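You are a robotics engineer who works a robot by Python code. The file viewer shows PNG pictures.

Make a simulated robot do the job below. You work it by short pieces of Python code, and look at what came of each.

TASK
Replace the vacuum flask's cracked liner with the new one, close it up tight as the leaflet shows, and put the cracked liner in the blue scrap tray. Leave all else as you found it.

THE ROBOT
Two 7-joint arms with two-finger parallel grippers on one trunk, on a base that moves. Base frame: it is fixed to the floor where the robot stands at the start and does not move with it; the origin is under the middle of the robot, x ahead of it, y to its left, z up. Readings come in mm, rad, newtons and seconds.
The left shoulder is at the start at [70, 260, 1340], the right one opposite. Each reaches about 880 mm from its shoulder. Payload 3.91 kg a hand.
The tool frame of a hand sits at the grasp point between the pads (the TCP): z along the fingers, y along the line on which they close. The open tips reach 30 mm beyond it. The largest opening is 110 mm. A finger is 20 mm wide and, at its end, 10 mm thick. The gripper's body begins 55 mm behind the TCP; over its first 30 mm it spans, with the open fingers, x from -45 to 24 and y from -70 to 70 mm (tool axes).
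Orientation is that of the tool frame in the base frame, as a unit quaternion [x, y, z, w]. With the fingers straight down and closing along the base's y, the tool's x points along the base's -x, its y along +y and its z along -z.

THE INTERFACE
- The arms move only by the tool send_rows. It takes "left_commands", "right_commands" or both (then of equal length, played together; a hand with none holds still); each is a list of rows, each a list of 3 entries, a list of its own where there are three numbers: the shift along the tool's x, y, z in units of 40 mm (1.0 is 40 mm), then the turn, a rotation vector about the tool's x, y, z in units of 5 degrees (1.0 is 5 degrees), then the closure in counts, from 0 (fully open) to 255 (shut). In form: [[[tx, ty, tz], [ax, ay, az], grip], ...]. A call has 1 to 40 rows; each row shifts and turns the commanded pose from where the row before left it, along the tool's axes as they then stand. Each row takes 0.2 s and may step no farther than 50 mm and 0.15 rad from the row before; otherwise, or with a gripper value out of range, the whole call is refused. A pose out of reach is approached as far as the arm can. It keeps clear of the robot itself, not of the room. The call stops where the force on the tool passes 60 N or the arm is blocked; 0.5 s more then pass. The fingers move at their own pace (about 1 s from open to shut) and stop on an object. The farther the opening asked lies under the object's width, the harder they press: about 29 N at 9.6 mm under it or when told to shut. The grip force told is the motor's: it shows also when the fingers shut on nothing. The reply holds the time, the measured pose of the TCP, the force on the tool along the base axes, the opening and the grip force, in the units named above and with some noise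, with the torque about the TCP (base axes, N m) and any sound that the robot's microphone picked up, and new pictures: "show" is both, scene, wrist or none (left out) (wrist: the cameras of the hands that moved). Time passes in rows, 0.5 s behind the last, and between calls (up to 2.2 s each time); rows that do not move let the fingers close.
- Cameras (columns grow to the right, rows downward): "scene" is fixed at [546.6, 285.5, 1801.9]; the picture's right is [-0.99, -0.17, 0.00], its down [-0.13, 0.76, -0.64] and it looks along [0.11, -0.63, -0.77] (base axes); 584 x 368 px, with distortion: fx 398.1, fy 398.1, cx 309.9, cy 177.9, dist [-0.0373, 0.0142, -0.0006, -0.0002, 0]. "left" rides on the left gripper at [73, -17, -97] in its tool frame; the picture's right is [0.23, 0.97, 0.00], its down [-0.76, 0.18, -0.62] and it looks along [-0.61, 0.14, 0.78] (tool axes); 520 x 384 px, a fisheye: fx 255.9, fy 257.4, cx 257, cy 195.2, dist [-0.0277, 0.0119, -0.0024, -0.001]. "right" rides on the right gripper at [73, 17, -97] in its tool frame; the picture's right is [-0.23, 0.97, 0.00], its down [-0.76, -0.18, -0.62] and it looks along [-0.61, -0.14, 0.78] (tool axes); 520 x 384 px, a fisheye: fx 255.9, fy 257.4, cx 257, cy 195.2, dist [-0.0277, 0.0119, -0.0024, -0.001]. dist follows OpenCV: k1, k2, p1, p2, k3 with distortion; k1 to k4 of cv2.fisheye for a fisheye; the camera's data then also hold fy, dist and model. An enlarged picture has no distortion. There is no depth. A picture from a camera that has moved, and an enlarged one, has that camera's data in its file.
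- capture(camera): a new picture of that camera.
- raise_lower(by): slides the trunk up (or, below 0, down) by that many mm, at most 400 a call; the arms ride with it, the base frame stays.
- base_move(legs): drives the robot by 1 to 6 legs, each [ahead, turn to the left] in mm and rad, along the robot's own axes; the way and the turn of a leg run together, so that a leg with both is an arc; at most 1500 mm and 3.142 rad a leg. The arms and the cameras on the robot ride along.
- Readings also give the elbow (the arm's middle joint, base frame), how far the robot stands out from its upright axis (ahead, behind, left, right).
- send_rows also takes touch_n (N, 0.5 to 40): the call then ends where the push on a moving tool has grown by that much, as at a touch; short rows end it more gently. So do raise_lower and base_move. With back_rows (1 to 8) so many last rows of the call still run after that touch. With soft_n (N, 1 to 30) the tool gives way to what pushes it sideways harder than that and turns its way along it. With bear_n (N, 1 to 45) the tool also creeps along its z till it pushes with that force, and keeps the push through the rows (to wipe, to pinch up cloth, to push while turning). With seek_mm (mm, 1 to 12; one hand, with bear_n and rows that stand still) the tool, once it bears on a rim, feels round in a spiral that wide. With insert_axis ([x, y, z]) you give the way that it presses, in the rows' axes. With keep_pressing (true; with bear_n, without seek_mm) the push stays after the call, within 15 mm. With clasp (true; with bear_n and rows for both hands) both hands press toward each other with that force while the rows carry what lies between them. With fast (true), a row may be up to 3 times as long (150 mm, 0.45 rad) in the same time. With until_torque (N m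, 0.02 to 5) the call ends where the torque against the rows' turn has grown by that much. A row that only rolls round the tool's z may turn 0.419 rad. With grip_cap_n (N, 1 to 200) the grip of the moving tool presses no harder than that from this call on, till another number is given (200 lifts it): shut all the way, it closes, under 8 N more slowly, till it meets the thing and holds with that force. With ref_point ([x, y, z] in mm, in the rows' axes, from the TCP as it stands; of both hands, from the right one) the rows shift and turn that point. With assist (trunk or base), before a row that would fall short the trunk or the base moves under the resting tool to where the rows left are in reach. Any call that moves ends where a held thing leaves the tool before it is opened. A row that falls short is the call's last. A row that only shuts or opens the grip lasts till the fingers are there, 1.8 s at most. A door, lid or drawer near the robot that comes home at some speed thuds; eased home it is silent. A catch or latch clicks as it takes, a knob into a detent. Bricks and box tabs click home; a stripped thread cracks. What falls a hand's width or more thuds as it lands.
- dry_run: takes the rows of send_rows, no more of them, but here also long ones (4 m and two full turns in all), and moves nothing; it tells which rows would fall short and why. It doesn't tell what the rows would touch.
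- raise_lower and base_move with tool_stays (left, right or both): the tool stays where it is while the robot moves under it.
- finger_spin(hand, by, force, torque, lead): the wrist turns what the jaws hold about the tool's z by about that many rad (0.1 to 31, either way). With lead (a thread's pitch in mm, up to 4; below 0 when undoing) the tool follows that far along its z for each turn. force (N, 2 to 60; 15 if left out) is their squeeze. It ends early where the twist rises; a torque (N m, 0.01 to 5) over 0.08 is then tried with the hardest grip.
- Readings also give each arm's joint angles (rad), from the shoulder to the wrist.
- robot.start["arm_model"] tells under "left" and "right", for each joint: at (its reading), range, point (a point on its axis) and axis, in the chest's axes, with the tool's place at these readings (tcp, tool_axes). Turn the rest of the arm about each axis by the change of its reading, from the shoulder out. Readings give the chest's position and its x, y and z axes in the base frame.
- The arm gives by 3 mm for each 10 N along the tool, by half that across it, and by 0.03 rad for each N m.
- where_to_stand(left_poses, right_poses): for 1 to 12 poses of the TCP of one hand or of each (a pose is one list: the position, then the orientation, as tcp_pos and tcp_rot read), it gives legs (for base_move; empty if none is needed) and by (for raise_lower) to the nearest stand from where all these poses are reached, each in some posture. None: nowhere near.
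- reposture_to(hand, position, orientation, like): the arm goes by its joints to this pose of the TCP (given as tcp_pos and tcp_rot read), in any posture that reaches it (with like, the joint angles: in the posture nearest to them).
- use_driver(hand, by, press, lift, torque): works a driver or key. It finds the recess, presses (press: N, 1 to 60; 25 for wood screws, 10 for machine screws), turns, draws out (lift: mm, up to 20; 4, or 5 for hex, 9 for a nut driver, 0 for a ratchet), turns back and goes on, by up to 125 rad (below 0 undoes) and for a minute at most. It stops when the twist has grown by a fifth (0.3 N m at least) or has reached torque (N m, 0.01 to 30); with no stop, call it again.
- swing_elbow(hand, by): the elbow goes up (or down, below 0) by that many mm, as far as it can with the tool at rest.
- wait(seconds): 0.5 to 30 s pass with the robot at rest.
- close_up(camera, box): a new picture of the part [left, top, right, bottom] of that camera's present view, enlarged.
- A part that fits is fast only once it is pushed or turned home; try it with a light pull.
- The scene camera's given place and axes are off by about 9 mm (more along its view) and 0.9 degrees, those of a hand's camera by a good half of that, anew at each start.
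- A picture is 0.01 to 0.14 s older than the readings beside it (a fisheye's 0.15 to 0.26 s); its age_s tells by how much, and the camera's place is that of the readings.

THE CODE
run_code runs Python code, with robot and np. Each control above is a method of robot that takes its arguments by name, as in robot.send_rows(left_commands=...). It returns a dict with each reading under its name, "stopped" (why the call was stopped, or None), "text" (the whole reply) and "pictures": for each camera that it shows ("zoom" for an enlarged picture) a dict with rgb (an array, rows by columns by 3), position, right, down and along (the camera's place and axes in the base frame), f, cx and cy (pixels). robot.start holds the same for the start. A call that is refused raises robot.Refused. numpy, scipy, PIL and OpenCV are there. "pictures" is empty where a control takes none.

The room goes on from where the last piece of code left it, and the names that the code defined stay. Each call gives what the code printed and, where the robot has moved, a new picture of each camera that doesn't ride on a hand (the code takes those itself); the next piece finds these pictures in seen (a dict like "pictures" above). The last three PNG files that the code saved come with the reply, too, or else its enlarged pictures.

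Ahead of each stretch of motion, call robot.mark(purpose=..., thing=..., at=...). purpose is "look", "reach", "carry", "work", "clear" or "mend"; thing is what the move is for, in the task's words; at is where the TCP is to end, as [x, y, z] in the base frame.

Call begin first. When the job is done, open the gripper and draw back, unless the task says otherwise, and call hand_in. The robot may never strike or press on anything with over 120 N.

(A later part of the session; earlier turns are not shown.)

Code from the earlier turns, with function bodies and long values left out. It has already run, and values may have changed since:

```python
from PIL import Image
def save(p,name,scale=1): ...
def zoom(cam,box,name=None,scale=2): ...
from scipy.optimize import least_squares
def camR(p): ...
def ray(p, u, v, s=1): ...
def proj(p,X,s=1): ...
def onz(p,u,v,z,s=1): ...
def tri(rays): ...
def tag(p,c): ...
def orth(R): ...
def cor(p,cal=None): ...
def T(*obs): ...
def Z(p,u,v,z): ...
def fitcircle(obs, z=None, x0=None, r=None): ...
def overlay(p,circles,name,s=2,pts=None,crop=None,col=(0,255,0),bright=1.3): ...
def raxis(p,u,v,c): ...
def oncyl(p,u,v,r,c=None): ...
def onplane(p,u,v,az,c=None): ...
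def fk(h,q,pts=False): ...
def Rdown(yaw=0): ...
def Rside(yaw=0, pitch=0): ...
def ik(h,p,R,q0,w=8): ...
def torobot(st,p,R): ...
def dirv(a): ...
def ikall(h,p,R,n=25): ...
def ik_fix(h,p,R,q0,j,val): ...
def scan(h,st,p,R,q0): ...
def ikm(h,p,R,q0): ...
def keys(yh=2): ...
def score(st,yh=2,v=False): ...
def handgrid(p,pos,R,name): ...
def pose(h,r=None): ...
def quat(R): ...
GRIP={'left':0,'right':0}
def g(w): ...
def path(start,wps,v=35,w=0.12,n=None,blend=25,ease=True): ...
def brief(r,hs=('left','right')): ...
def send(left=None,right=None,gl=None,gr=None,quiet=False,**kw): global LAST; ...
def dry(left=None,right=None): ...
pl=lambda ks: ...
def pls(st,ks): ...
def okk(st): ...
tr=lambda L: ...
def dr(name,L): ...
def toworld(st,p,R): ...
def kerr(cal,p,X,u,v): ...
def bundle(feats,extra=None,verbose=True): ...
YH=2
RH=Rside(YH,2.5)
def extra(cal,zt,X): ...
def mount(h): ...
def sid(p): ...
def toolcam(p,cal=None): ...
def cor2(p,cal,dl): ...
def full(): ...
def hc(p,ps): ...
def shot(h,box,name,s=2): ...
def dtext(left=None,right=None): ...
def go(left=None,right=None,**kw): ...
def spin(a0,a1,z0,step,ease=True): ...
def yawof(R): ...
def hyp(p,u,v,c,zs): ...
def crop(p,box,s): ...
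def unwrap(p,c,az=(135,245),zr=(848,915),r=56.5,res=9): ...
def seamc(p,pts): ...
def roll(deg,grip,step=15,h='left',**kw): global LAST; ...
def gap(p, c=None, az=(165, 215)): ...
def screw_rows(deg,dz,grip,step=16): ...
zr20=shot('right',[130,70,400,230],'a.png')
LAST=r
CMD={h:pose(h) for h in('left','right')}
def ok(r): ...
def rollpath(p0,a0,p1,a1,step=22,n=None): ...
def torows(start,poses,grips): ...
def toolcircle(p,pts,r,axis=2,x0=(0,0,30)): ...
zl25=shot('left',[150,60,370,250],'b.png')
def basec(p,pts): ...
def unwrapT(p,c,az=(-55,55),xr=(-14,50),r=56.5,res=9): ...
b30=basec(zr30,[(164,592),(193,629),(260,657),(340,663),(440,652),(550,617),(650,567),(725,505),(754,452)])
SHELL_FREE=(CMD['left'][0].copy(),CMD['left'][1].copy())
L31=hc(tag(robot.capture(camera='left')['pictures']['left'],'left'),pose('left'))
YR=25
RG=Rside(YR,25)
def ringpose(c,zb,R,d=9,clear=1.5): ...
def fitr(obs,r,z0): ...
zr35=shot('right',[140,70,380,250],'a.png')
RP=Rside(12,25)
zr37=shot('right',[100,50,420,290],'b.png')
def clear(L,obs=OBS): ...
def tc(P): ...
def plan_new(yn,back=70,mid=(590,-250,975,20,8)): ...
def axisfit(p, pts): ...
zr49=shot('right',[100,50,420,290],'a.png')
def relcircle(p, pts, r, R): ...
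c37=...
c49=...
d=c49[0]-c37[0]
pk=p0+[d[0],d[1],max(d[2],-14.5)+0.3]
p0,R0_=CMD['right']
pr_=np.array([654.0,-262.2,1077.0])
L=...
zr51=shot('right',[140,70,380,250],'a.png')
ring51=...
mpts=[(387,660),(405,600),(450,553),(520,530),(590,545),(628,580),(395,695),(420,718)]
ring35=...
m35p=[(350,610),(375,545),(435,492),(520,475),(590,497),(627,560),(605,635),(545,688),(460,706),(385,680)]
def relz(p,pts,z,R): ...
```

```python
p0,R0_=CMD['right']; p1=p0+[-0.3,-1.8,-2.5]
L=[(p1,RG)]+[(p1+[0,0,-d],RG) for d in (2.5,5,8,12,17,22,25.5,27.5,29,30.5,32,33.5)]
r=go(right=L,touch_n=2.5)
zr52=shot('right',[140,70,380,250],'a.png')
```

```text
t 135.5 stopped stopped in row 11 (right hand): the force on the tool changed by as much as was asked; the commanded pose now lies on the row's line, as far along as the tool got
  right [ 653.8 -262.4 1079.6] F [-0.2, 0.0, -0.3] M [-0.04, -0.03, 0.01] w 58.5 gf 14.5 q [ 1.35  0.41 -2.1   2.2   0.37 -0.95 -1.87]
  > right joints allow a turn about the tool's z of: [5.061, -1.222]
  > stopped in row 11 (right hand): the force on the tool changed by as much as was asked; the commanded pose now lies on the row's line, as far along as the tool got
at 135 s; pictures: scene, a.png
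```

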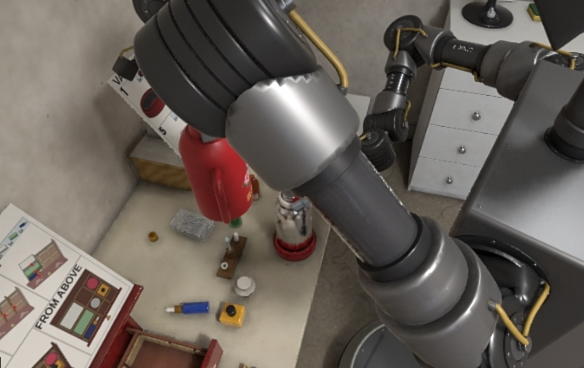

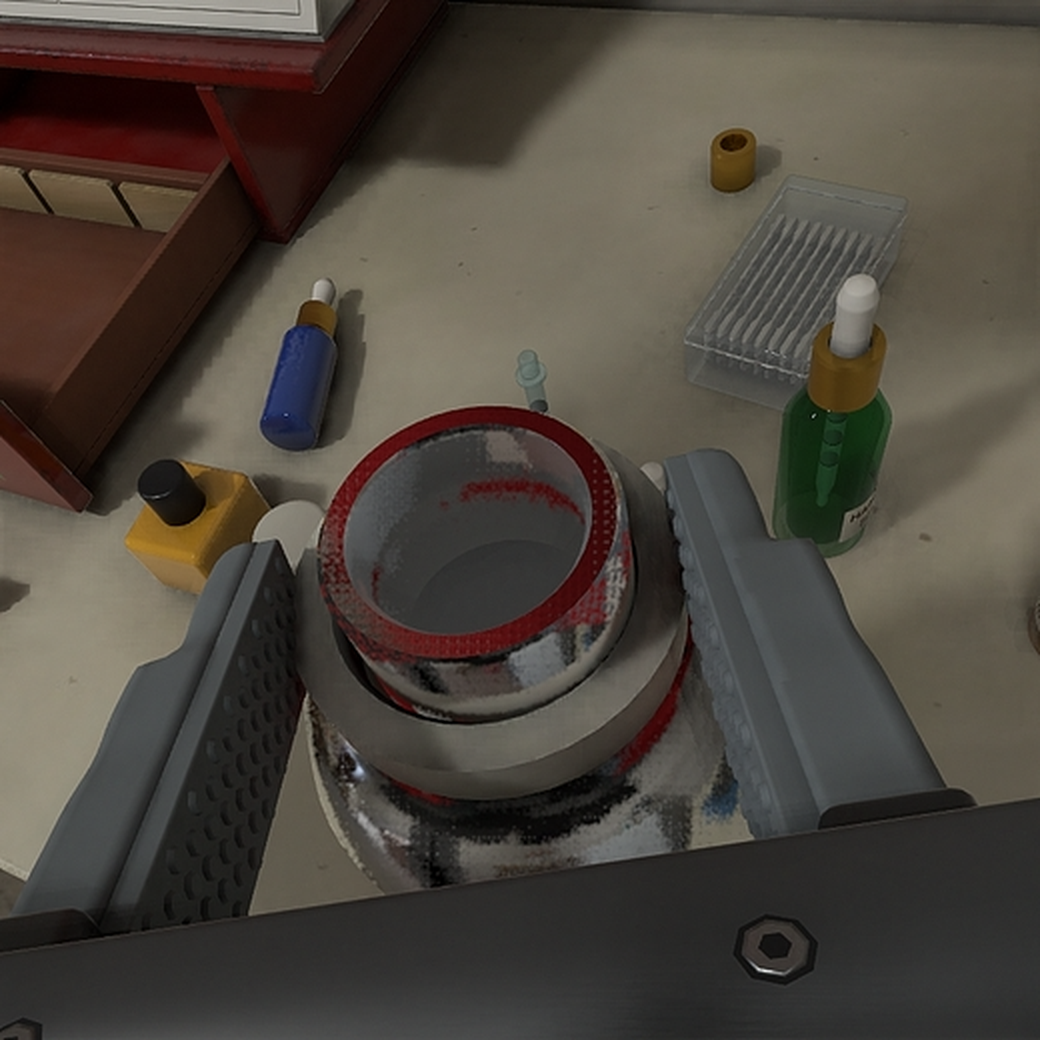

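```python
p0,R0_=CMD['right']; p1=p0+RG@[0,1.0,0]
robot.mark(purpose='clear',thing="liner's neck ring",at=(p1-30*dirv(YR)).tolist())
CB3=np.array([671.3,-257.3,0])
L=[(p1,RG),(p1,RG),(p1+[0,0,1],RG),(p1-12*dirv(YR)+[0,0,3],RG),(p1-28*dirv(YR)+[0,0,3],RG)]
r=ok(go(right=L,gr=[255,g(90),0]))
zr53=shot('right',[140,70,380,250],'b.png')
phold=np.array([617.5,-259.3,864.0])
L=path(CMD['right'],[(CB3-66*dirv(YR)+[0,0,1000],Rside(YR,22)),(phold+[-6,0,40],Rside(5,5)),(phold,RH)],v=30,blend=15)
robot.mark(purpose='reach',thing="vacuum flask's base",at=phold.tolist())
r=ok(go(right=L,gr=0))
zr54=shot('right',[130,70,400,230],'a.png')
```

```text
t 137.5 stopped None
  right [ 628.5 -276.6 1082. ] F [-0.2, 0.1, -0.1] M [0.0, 0.01, -0.02] w 109.7 gf 0.0 q [ 1.31  0.48 -2.1   2.28  0.43 -0.95 -1.99]
  > right joints allow a turn about the tool's z of: [4.887, -1.047]
t 140.0 stopped None
  right [ 616.9 -260.3  863.8] F [-1.2, 0.4, 0.2] M [-0.02, 0.0, 0.0] w 109.7 gf 0.1 q [ 0.41  0.2  -1.9   1.38  1.27 -0.26 -2.58]
  > right joints allow a turn about the tool's z of: [6.283, -0.524]
at 140 s; pictures: scene, b.png, a.png
```

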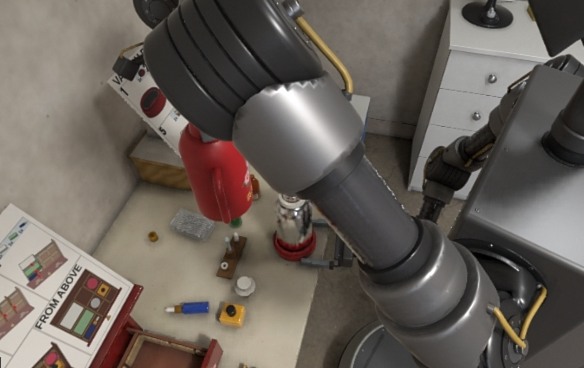

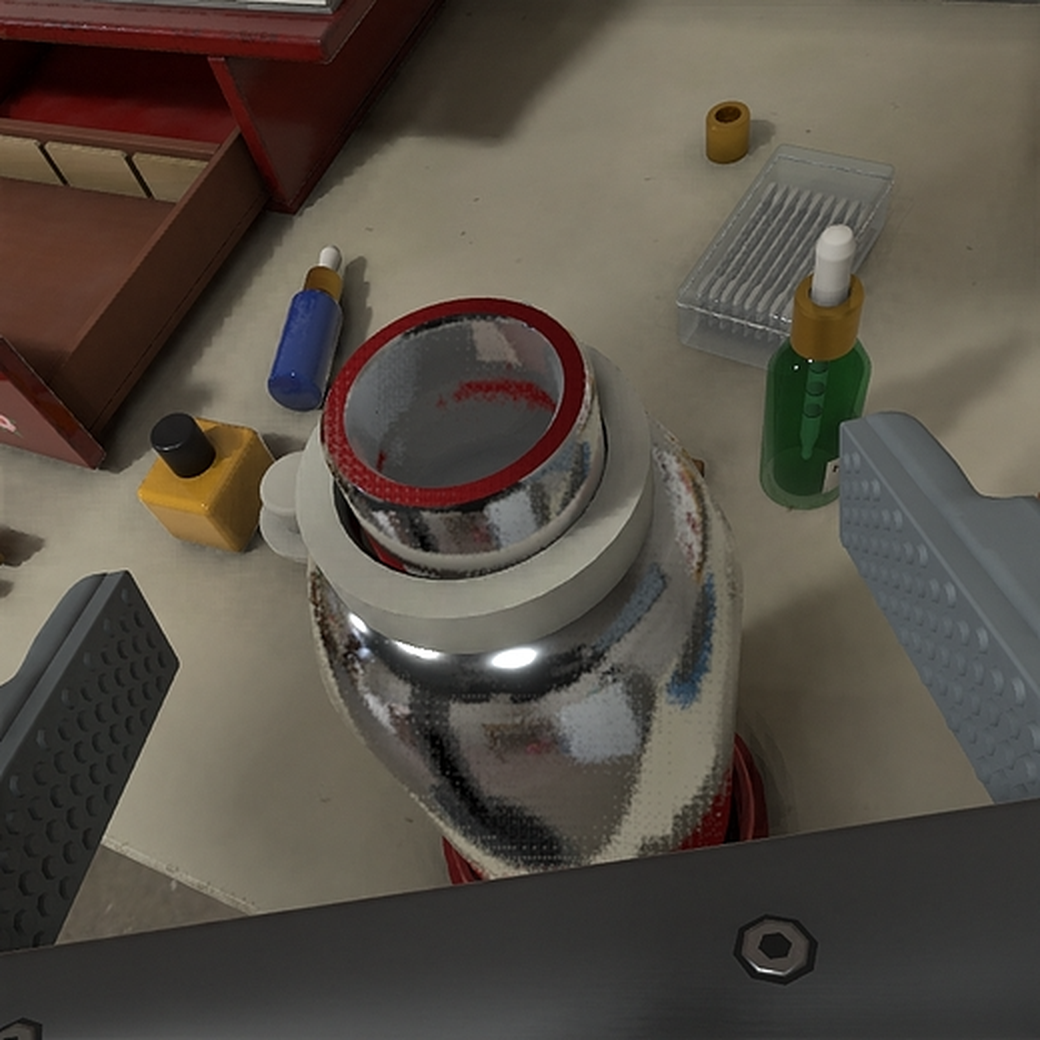

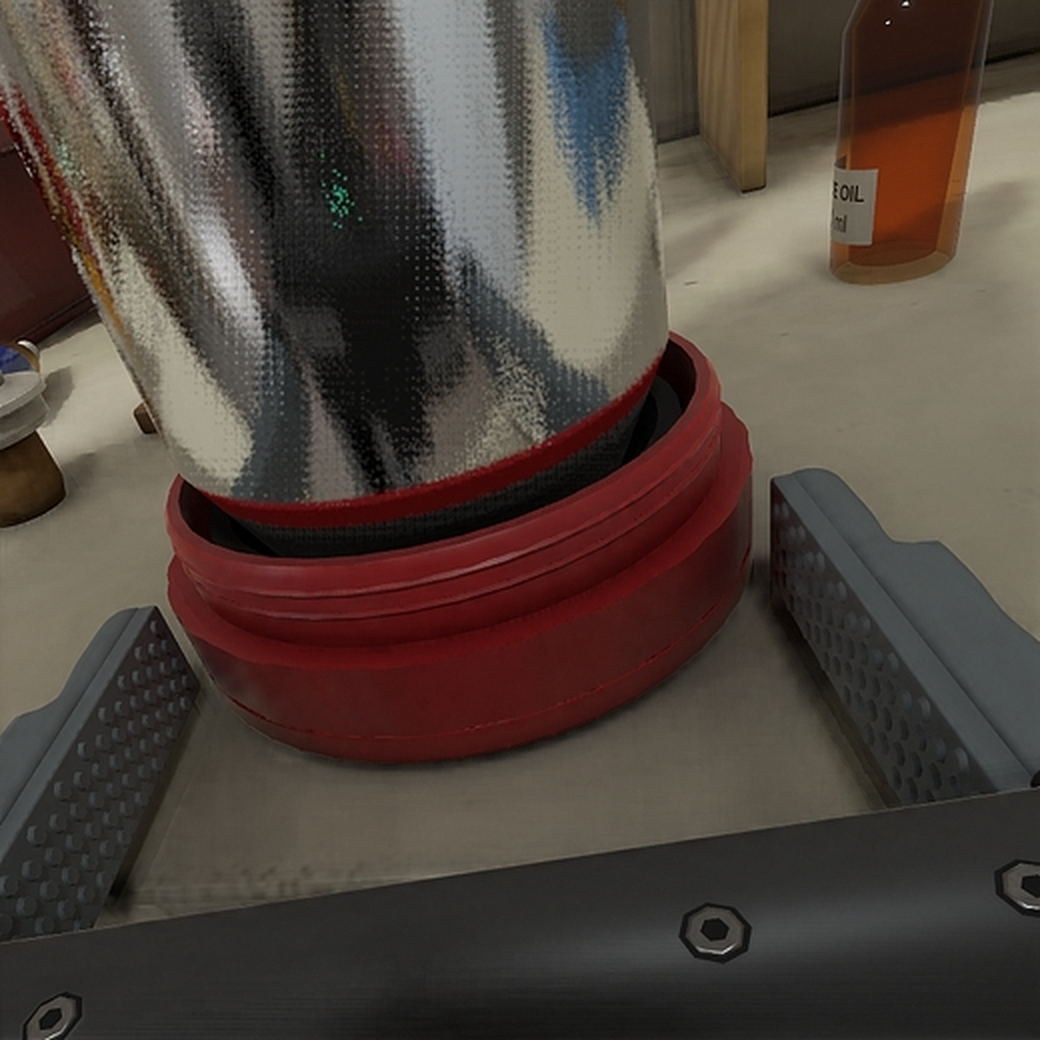

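```python
L55=hc(tag(robot.capture(camera='left')['pictures']['left'],'left'),pose('left'))
def redmask(p):
    a=p['rgb'].astype(float); return (a[...,0]>1.8*a[...,1])&(a[...,0]>45)
m1,m2=redmask(L31)[:230,110:350],redmask(L55)[:230,110:350]
Image.fromarray(np.stack([m1*255,m2*255,m2*255],-1).astype(np.uint8)).resize((960,920),Image.NEAREST).save('a.png')
b54=basec(zr54,[(168,594),(197,631),(260,660),(340,667),(440,656),(550,621),(650,571),(722,510),(751,458)]); print(b54,b30,pose('right')[0]+pose('right')[1]@b54[0])
brief(LAST,['left']); print(CMD['left'][0])
```

```text
(array([ 9.16, -1.2 , 54.59]), 0.8) (array([10.66, -0.97, 53.36]), 0.82) [ 671.75 -257.22  870.71]
t 140.0 stopped None
  left [ 794.6 -175.9 1367. ] F [-1.0, -0.1, -2.0] M [0.0, -0.03, 0.02] w 60.0 gf 28.7 q [ 2.47  0.15 -2.29  1.42 -1.22  0.95  0.45]
  > right joints allow a turn about the tool's z of: [6.283, -0.524]
[ 795. -175. 1365.]
at 140 s; pictures: a.png
```

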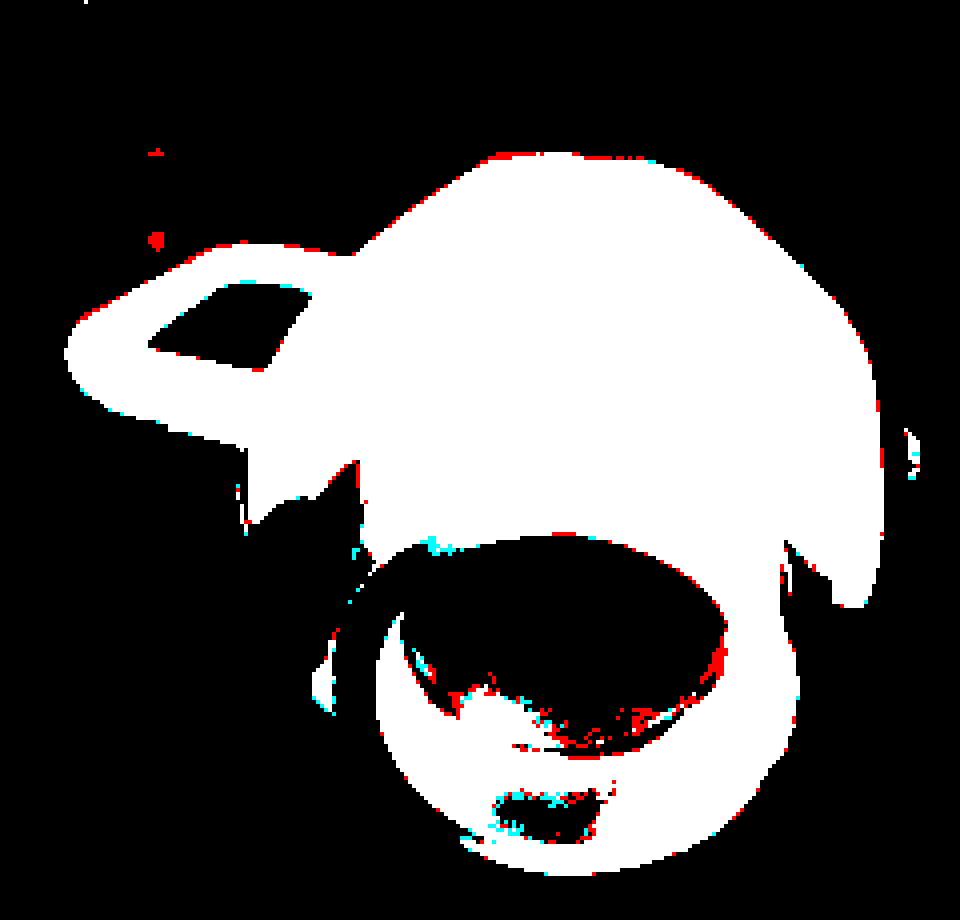

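```python
RS=SHELL_FREE[1]; ps=np.array([670.3,-259.4,1116.9])
robot.mark(purpose='carry',thing="flask's shell",at=(ps-[0,0,5]).tolist())
L=path(CMD['left'],[(ps+[0,0,243],RS),(ps+[0,0,222],RS)],v=30,blend=10)
r=ok(go(left=L))
zs56=shot('scene',[240,140,345,275],'c.png')
```

```text
t 142.1 stopped None
  left [ 670.5 -258.1 1340.4] F [0.0, -0.1, -2.1] M [-0.01, -0.03, -0.02] w 60.0 gf 28.6 q [ 2.43  0.06 -1.96  1.63 -1.19  0.83  0.91]
  > left joints allow a turn about the tool's z of: [4.189, -2.094]
at 142 s; pictures: scene, c.png
```

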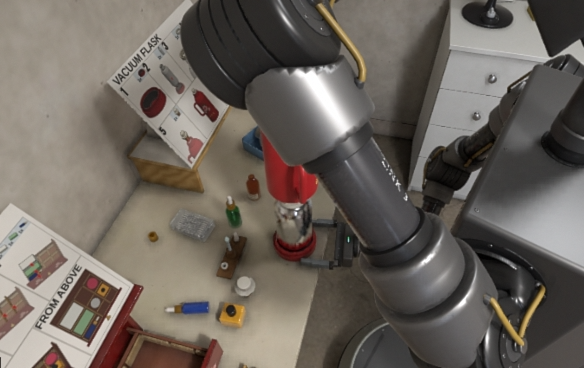

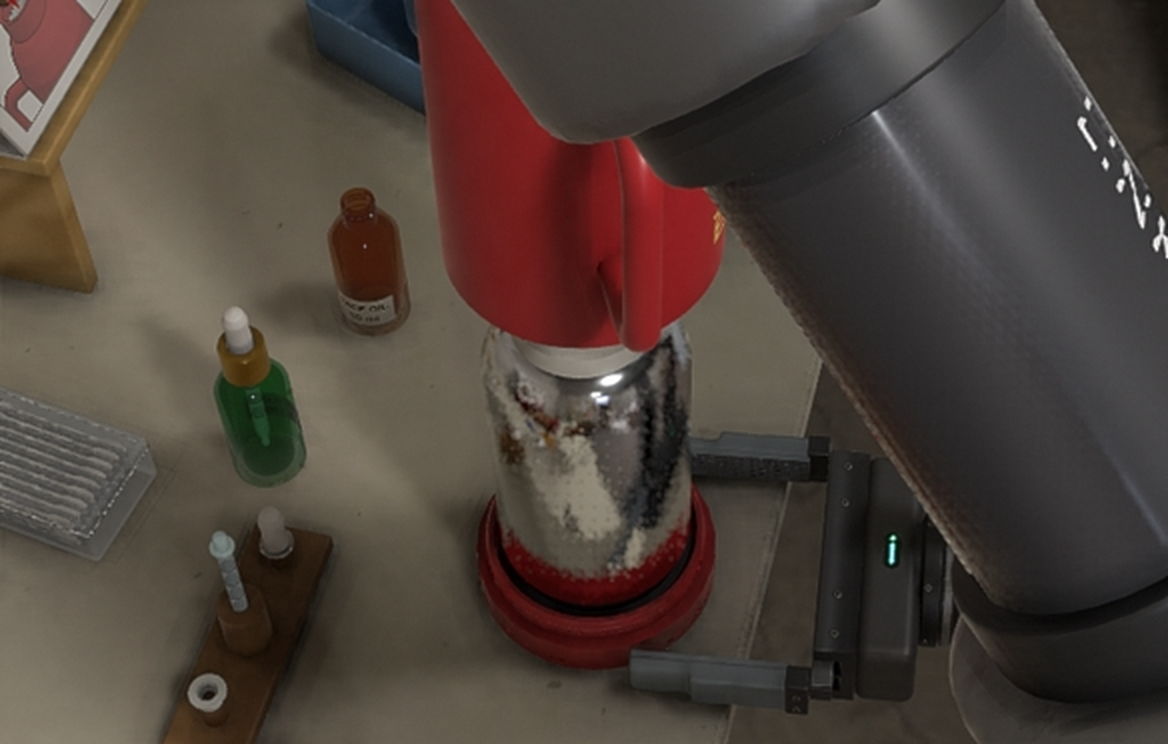

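```python
sh=fitcircle([(zs56,*q) for q in [(445,265),(465,302),(500,329),(550,345),(600,346),(675,322),(705,291),(721,255)]],z=1103.5,x0=[670,-258,56]); print('shell rim',sh)
print('base top',fitcircle([(zs56,*q) for q in [(477,550),(490,595),(535,632),(600,645),(660,628),(702,590),(716,545)]],z=872.5,x0=[670,-258,56]))
print('liner',[raxis(zs56,u,v,[669,-258]) for u,v in[(483,370),(498,500),(692,370),(692,480)]])
assert np.linalg.norm(sh[0][:2]-[669.5,-258])<6
L=path(CMD['left'],[(ps+[0,0,22],RS)],v=24)
r=ok(go(left=L))
zr57=shot('right',[130,70,400,230],'a.png'); zl57=shot('left',[150,60,370,250],'b.png')
```

```text
shell rim (array([ 669.33, -260.22,   56.24]), array([ 0. ,  0.2,  0. , -0.3, -0.4,  0.9, -0. , -0.3]))
base top (array([ 670.2 , -259.77,   57.62]), array([-0.4,  0.7, -0.1, -0.2, -0.2,  0.3, -0.1]))
liner [(45.2, 1022.8), (45.2, 920.0), (-44.1, 1014.4), (-44.6, 927.7)]
t 144.7 stopped None
  left [ 670.2 -260.8 1139.8] F [1.0, 0.6, -1.9] M [-0.02, -0.02, -0.01] w 60.0 gf 28.5 q [ 2.05  0.05 -2.03  1.83 -1.04  0.36  1.1 ]
  > left joints allow a turn about the tool's z of: [4.189, -1.92]
at 145 s; pictures: scene, a.png, b.png
```

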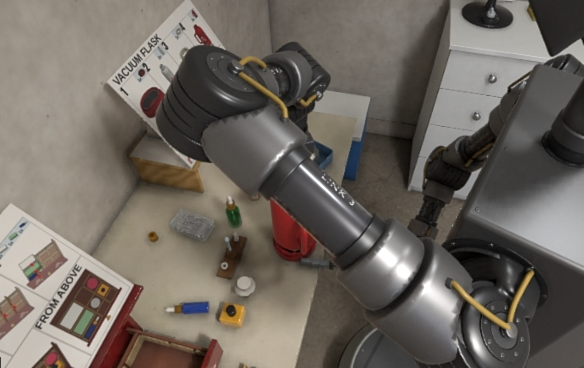

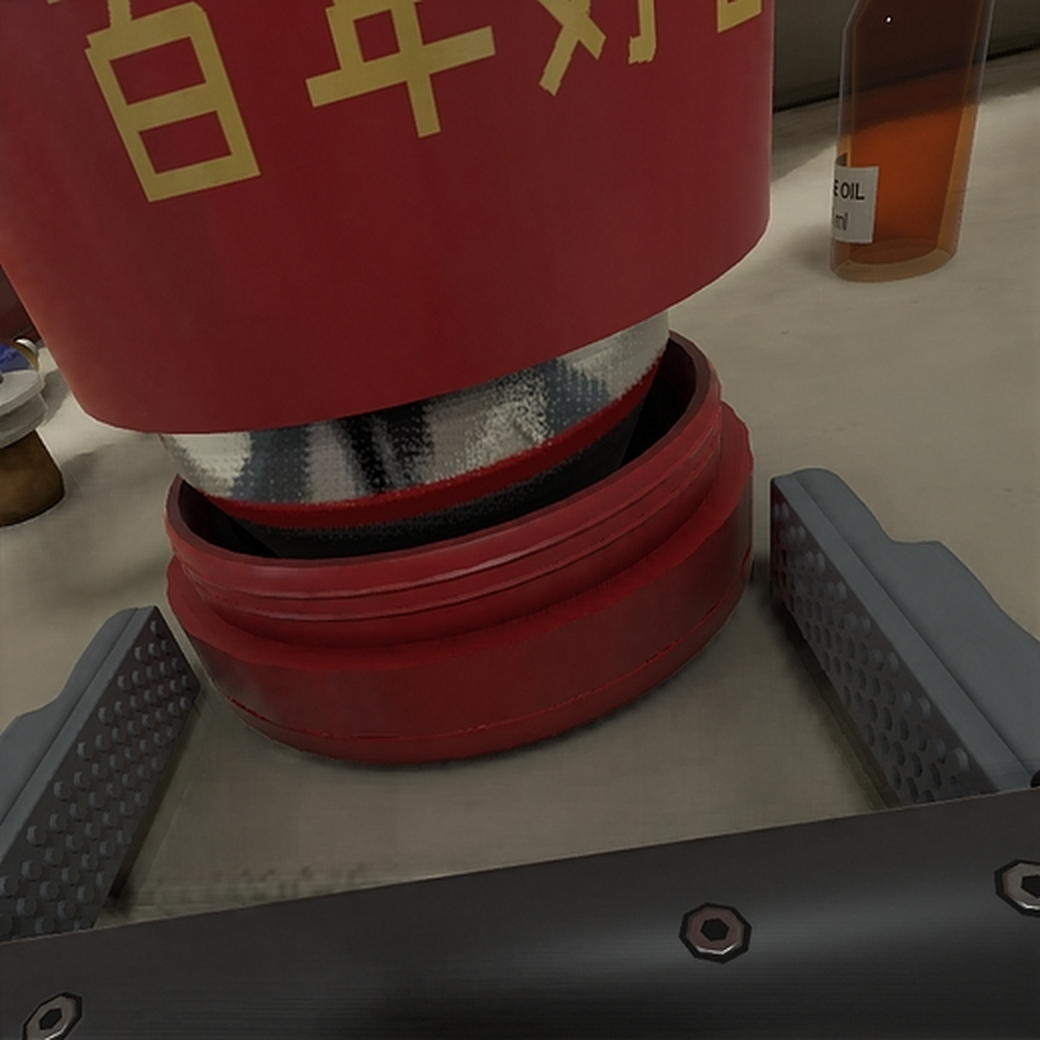

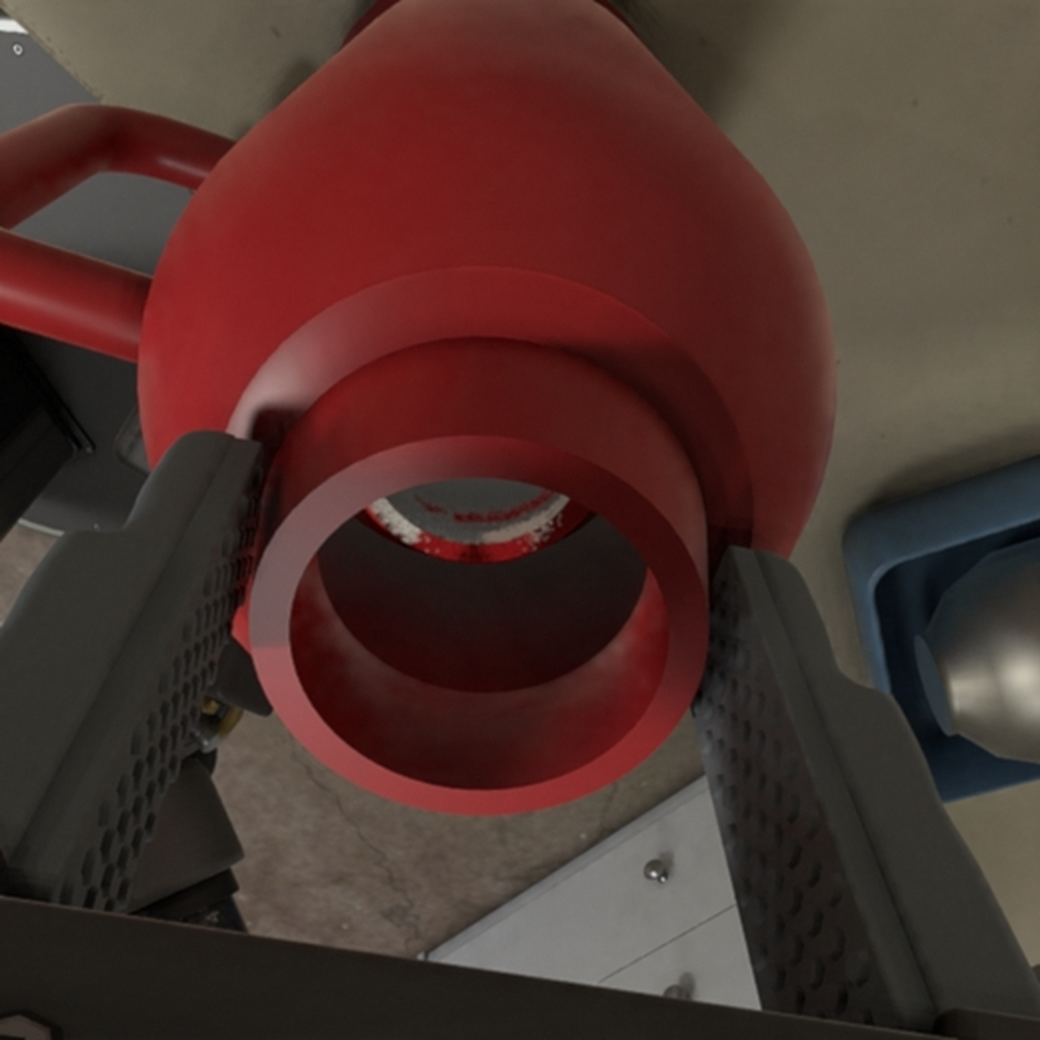

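```python
PR=pose('right')
def wc(p,pts,r,R): return relcircle(p,pts,r,R)
Rr=Rside(YH,2.5)
def relc(p,pts,r,R,x0):
    q=toolcam(p); rays=[ray(q,u,v,2) for u,v in pts]; rays=[(R@o,R@d) for o,d in rays]
    s=least_squares(lambda x:[np.linalg.norm((o+d*(x[2]-o[2])/d[2])[:2]-x[:2])-r for o,d in rays],x0); return s.x,round(float(np.abs(s.fun).max()),2)
sp_=[(78,402),(110,423),(180,433),(280,428),(400,406),(520,370),(640,322),(720,278),(762,238)]
bp_=[(168,594),(197,631),(260,660),(340,667),(440,656),(550,621),(650,571),(722,510),(751,458)]
print('shell',[relc(zr57,sp_,r_,Rr,[55,0,40.]) for r_ in(55.5,56)],'base',[relc(zr57,bp_,r_,Rr,[55,0,8.]) for r_ in(56.6,57.1)])
print('ref engaged: shell',relc(zr20,[(175,572),(215,595),(260,604),(340,607),(440,593),(550,559),(650,510),(715,460),(743,415)],56,Rr,[55,0,15.]),'base',relc(zr20,[(172,580),(200,616),(260,641),(340,648),(440,638),(550,605),(650,558),(720,502),(749,455)],56.6,Rr,[55,0,8.]))
def toolz(p,pts,z):
    q=toolcam(p); P=np.array([(lambda o,d:(o+d*(z-o[2])/d[2])[:2])(*ray(q,u,v,2)) for u,v in pts])
    return least_squares(lambda x:np.linalg.norm(P-x[:2],axis=1)-21,[0,0.]).x
print('mouth in tool',[(z,toolz(zl57,[(365,512),(400,543),(440,559),(480,564),(520,560),(560,543),(592,515)],z)) for z in(52,55,58)])
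print('gripped ref 25 (z 32-34)',[(z,toolz(zl25,[(340,600),(375,655),(430,688),(495,698),(560,684),(620,640)],z)) for z in(28,31,34)])
```

```text
shell [(array([52.64, -0.78, 44.91]), 0.57), (array([53.94, -0.59, 44.63]), 0.58)] base [(array([54.77,  2.86,  9.15]), 0.57), (array([56.06,  3.08,  8.56]), 0.57)]
ref engaged: shell (array([57.55,  2.18, 17.11]), 0.27) base (array([56.97,  1.96, 10.57]), 0.34)
mouth in tool [(52, array([ 7.43, -3.47])), (55, array([ 5.68, -3.14])), (58, array([ 3.92, -2.82]))]
gripped ref 25 (z 32-34) [(28, array([0.11, 0.31])), (31, array([-2.26,  0.7 ])), (34, array([-4.63,  1.08]))]
at 145 s; pictures: none, as the robot has not moved
```

```python
ps=ps+[1.7,3.6,0]
r=ok(go(left=[(ps+[-0.7,-1.4,21],RS),(ps+[0,0,18],RS),(ps+[0,0,13],RS),(ps+[0,0,9],RS)],touch_n=3))
zr58=shot('right',[130,70,400,230],'a.png'); zl58=shot('left',[150,60,370,250],'b.png')
```

```text
t 145.8 stopped None
  left [ 671.4 -258.2 1127.3] F [0.2, -0.4, -2.6] M [-0.03, -0.02, -0.01] w 60.0 gf 28.1 q [ 2.03  0.06 -2.06  1.84 -1.01  0.33  1.11]
  > left joints allow a turn about the tool's z of: [4.189, -1.92]
at 146 s; pictures: scene, a.png, b.png
```

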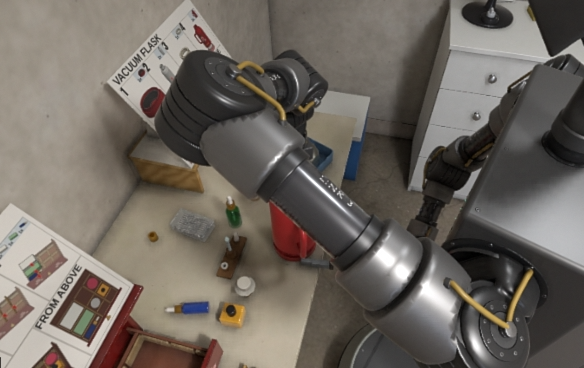

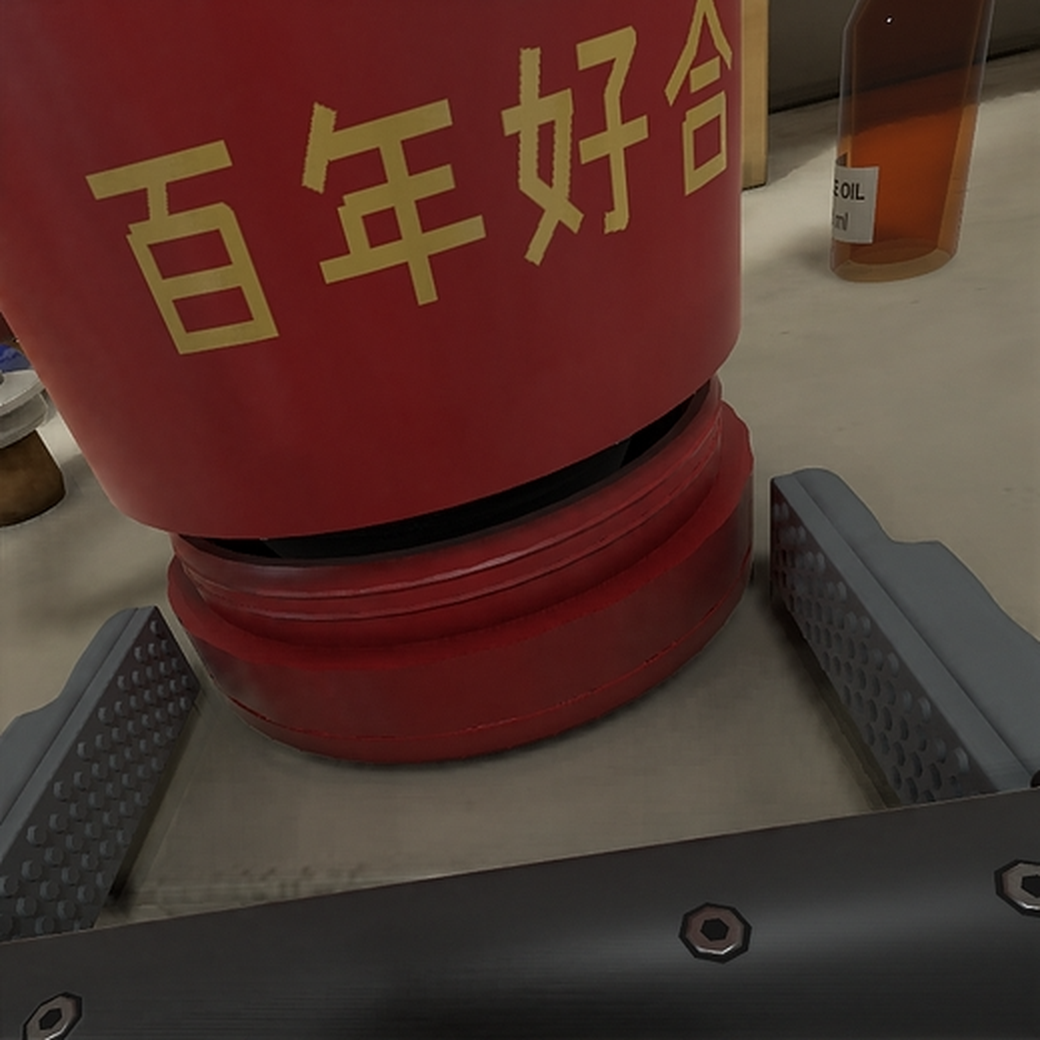

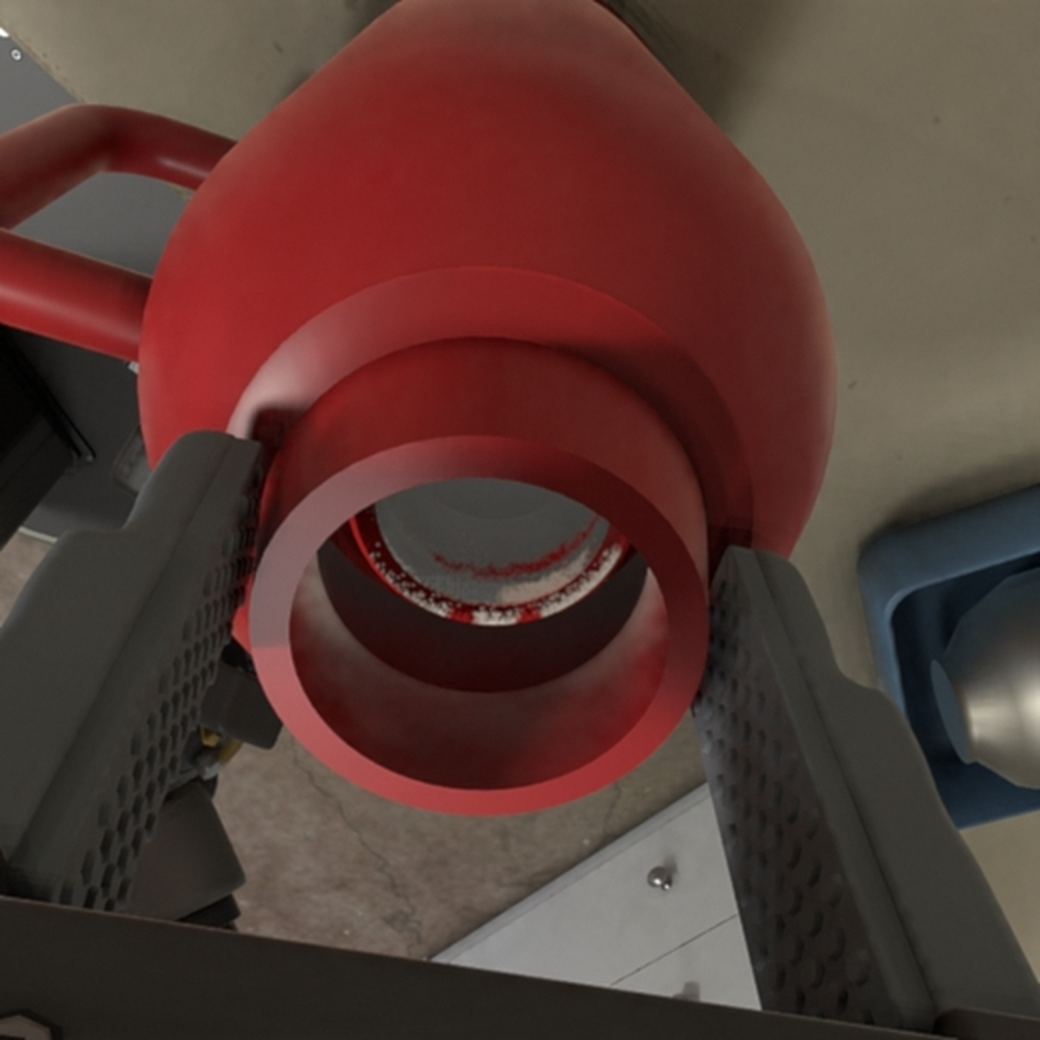

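```python
print(CMD, GRIP)
print(pose('left'), pose('right'))
zr59=shot('right',[130,70,400,230],'a.png')
zl59=shot('left',[100,40,420,280],'b.png')
zs59=shot('scene',[252,195,352,275],'c.png')
```

```text
{'left': (array([ 672. , -255.8, 1125.9]), array([[ 0.88,  0.47,  0.  ],
       [ 0.47, -0.88,  0.  ],
       [ 0.  ,  0.  , -1.  ]])), 'right': (array([ 617.5, -259.3,  864. ]), array([[ 0.04,  0.03,  1.  ],
       [ 0.  , -1.  ,  0.03],
       [ 1.  ,  0.  , -0.04]]))} {'left': 255, 'right': 0}
(array([ 671.4, -258.2, 1127.3]), array([[ 0.89,  0.46, -0.  ],
       [ 0.46, -0.89, -0.  ],
       [-0.  ,  0.  , -1.  ]])) (array([ 617. , -260.4,  863.8]), array([[ 0.04,  0.04,  1.  ],
       [ 0.  , -1.  ,  0.04],
       [ 1.  ,  0.  , -0.04]]))
at 146 s; pictures: a.png, b.png, c.png
```

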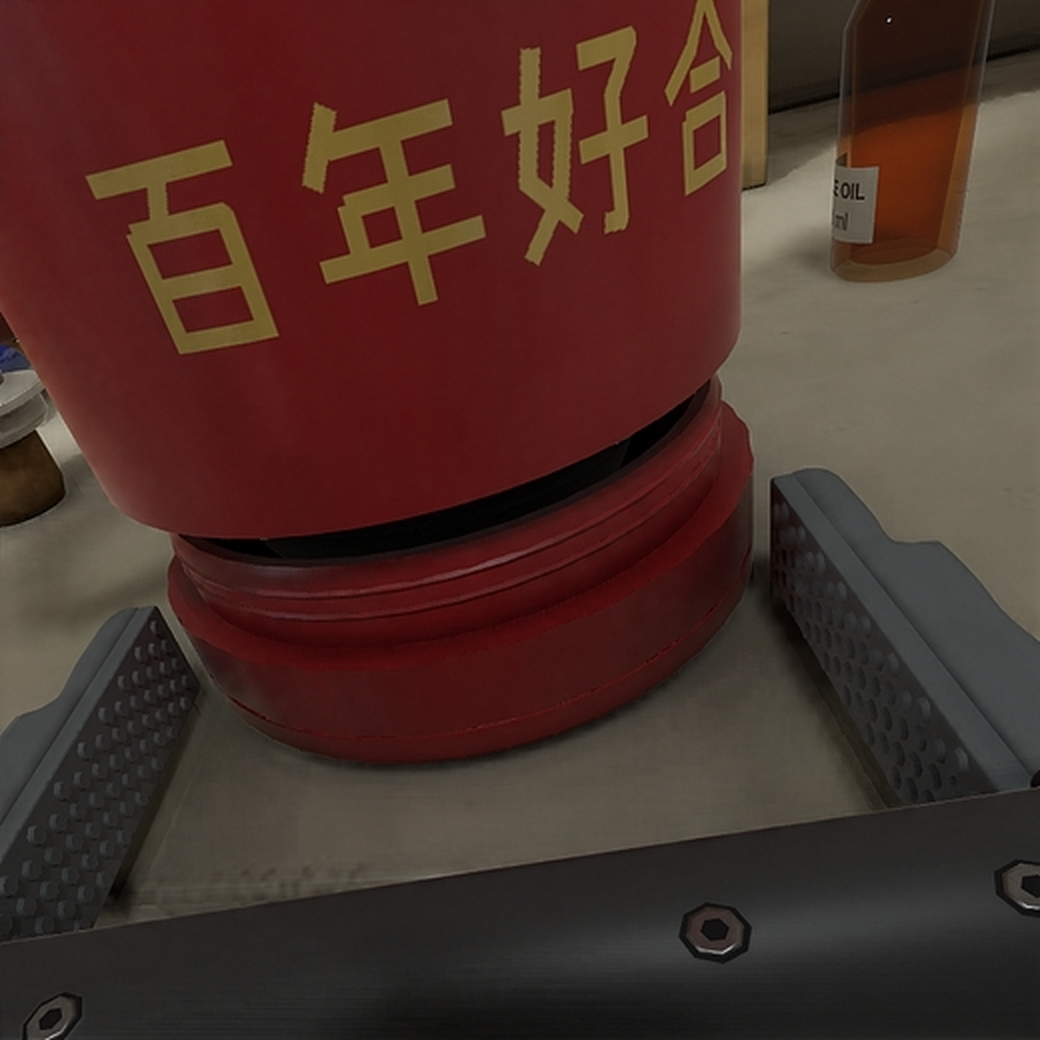

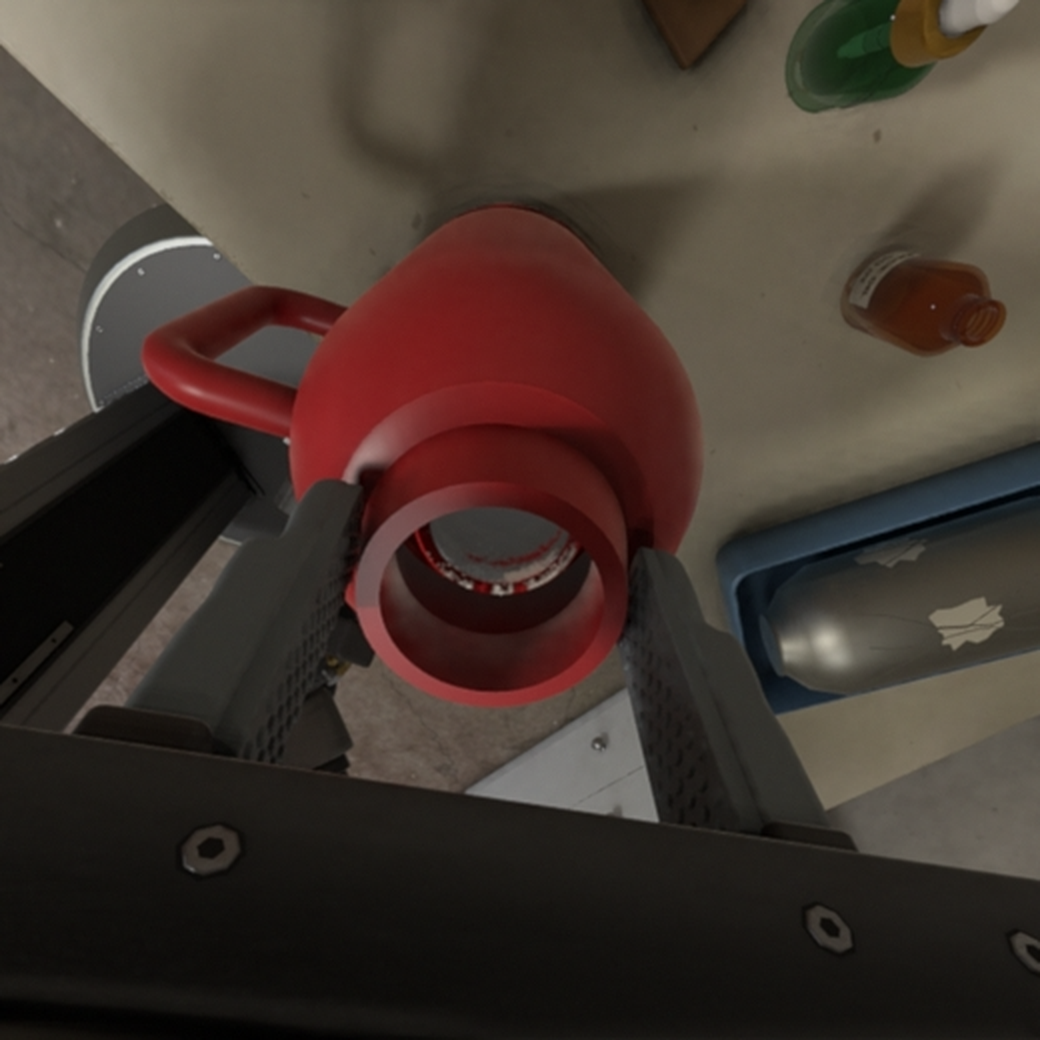

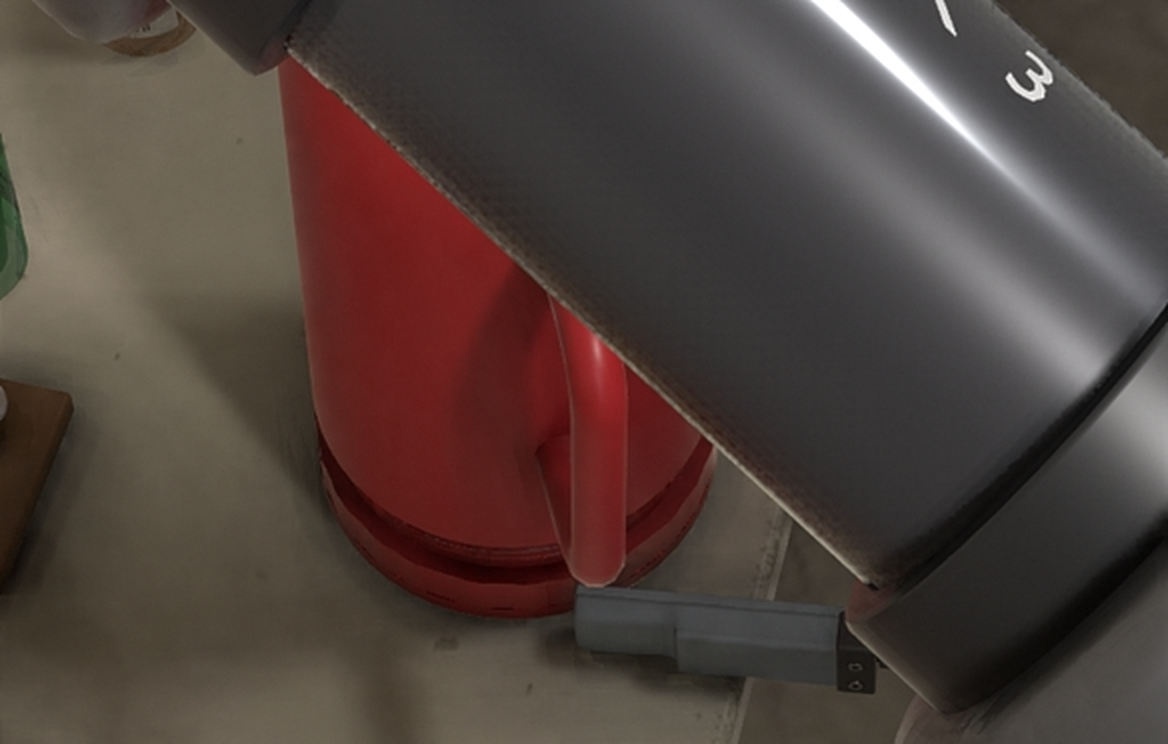

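```python
robot.mark(purpose='carry',thing='flask shell onto the base thread',at=[672,-256,1113])
r=go(left=path(CMD['left'],[(ps+[0,0,-5],RS)],v=2.0,ease=False),touch_n=4)
zr60=shot('right',[130,70,400,230],'a.png')
zl60=shot('left',[100,40,420,280],'b.png')
```

```text
t 147.9 stopped stopped in row 7 (left hand): the force on the tool changed by as much as was asked; the commanded pose now lies on the row's line, as far along as the tool got
  left [ 671.6 -255.7 1114.3] F [0.2, 0.0, -2.6] M [0.01, 0.01, -0.05] w 60.0 gf 27.9 q [ 2.01  0.05 -2.07  1.83 -1.01  0.31  1.1 ]
  > left joints allow a turn about the tool's z of: [4.189, -1.92]
  > stopped in row 7 (left hand): the force on the tool changed by as much as was asked; the commanded pose now lies on the row's line, as far along as the tool got
at 148 s; pictures: scene, a.png, b.png
```

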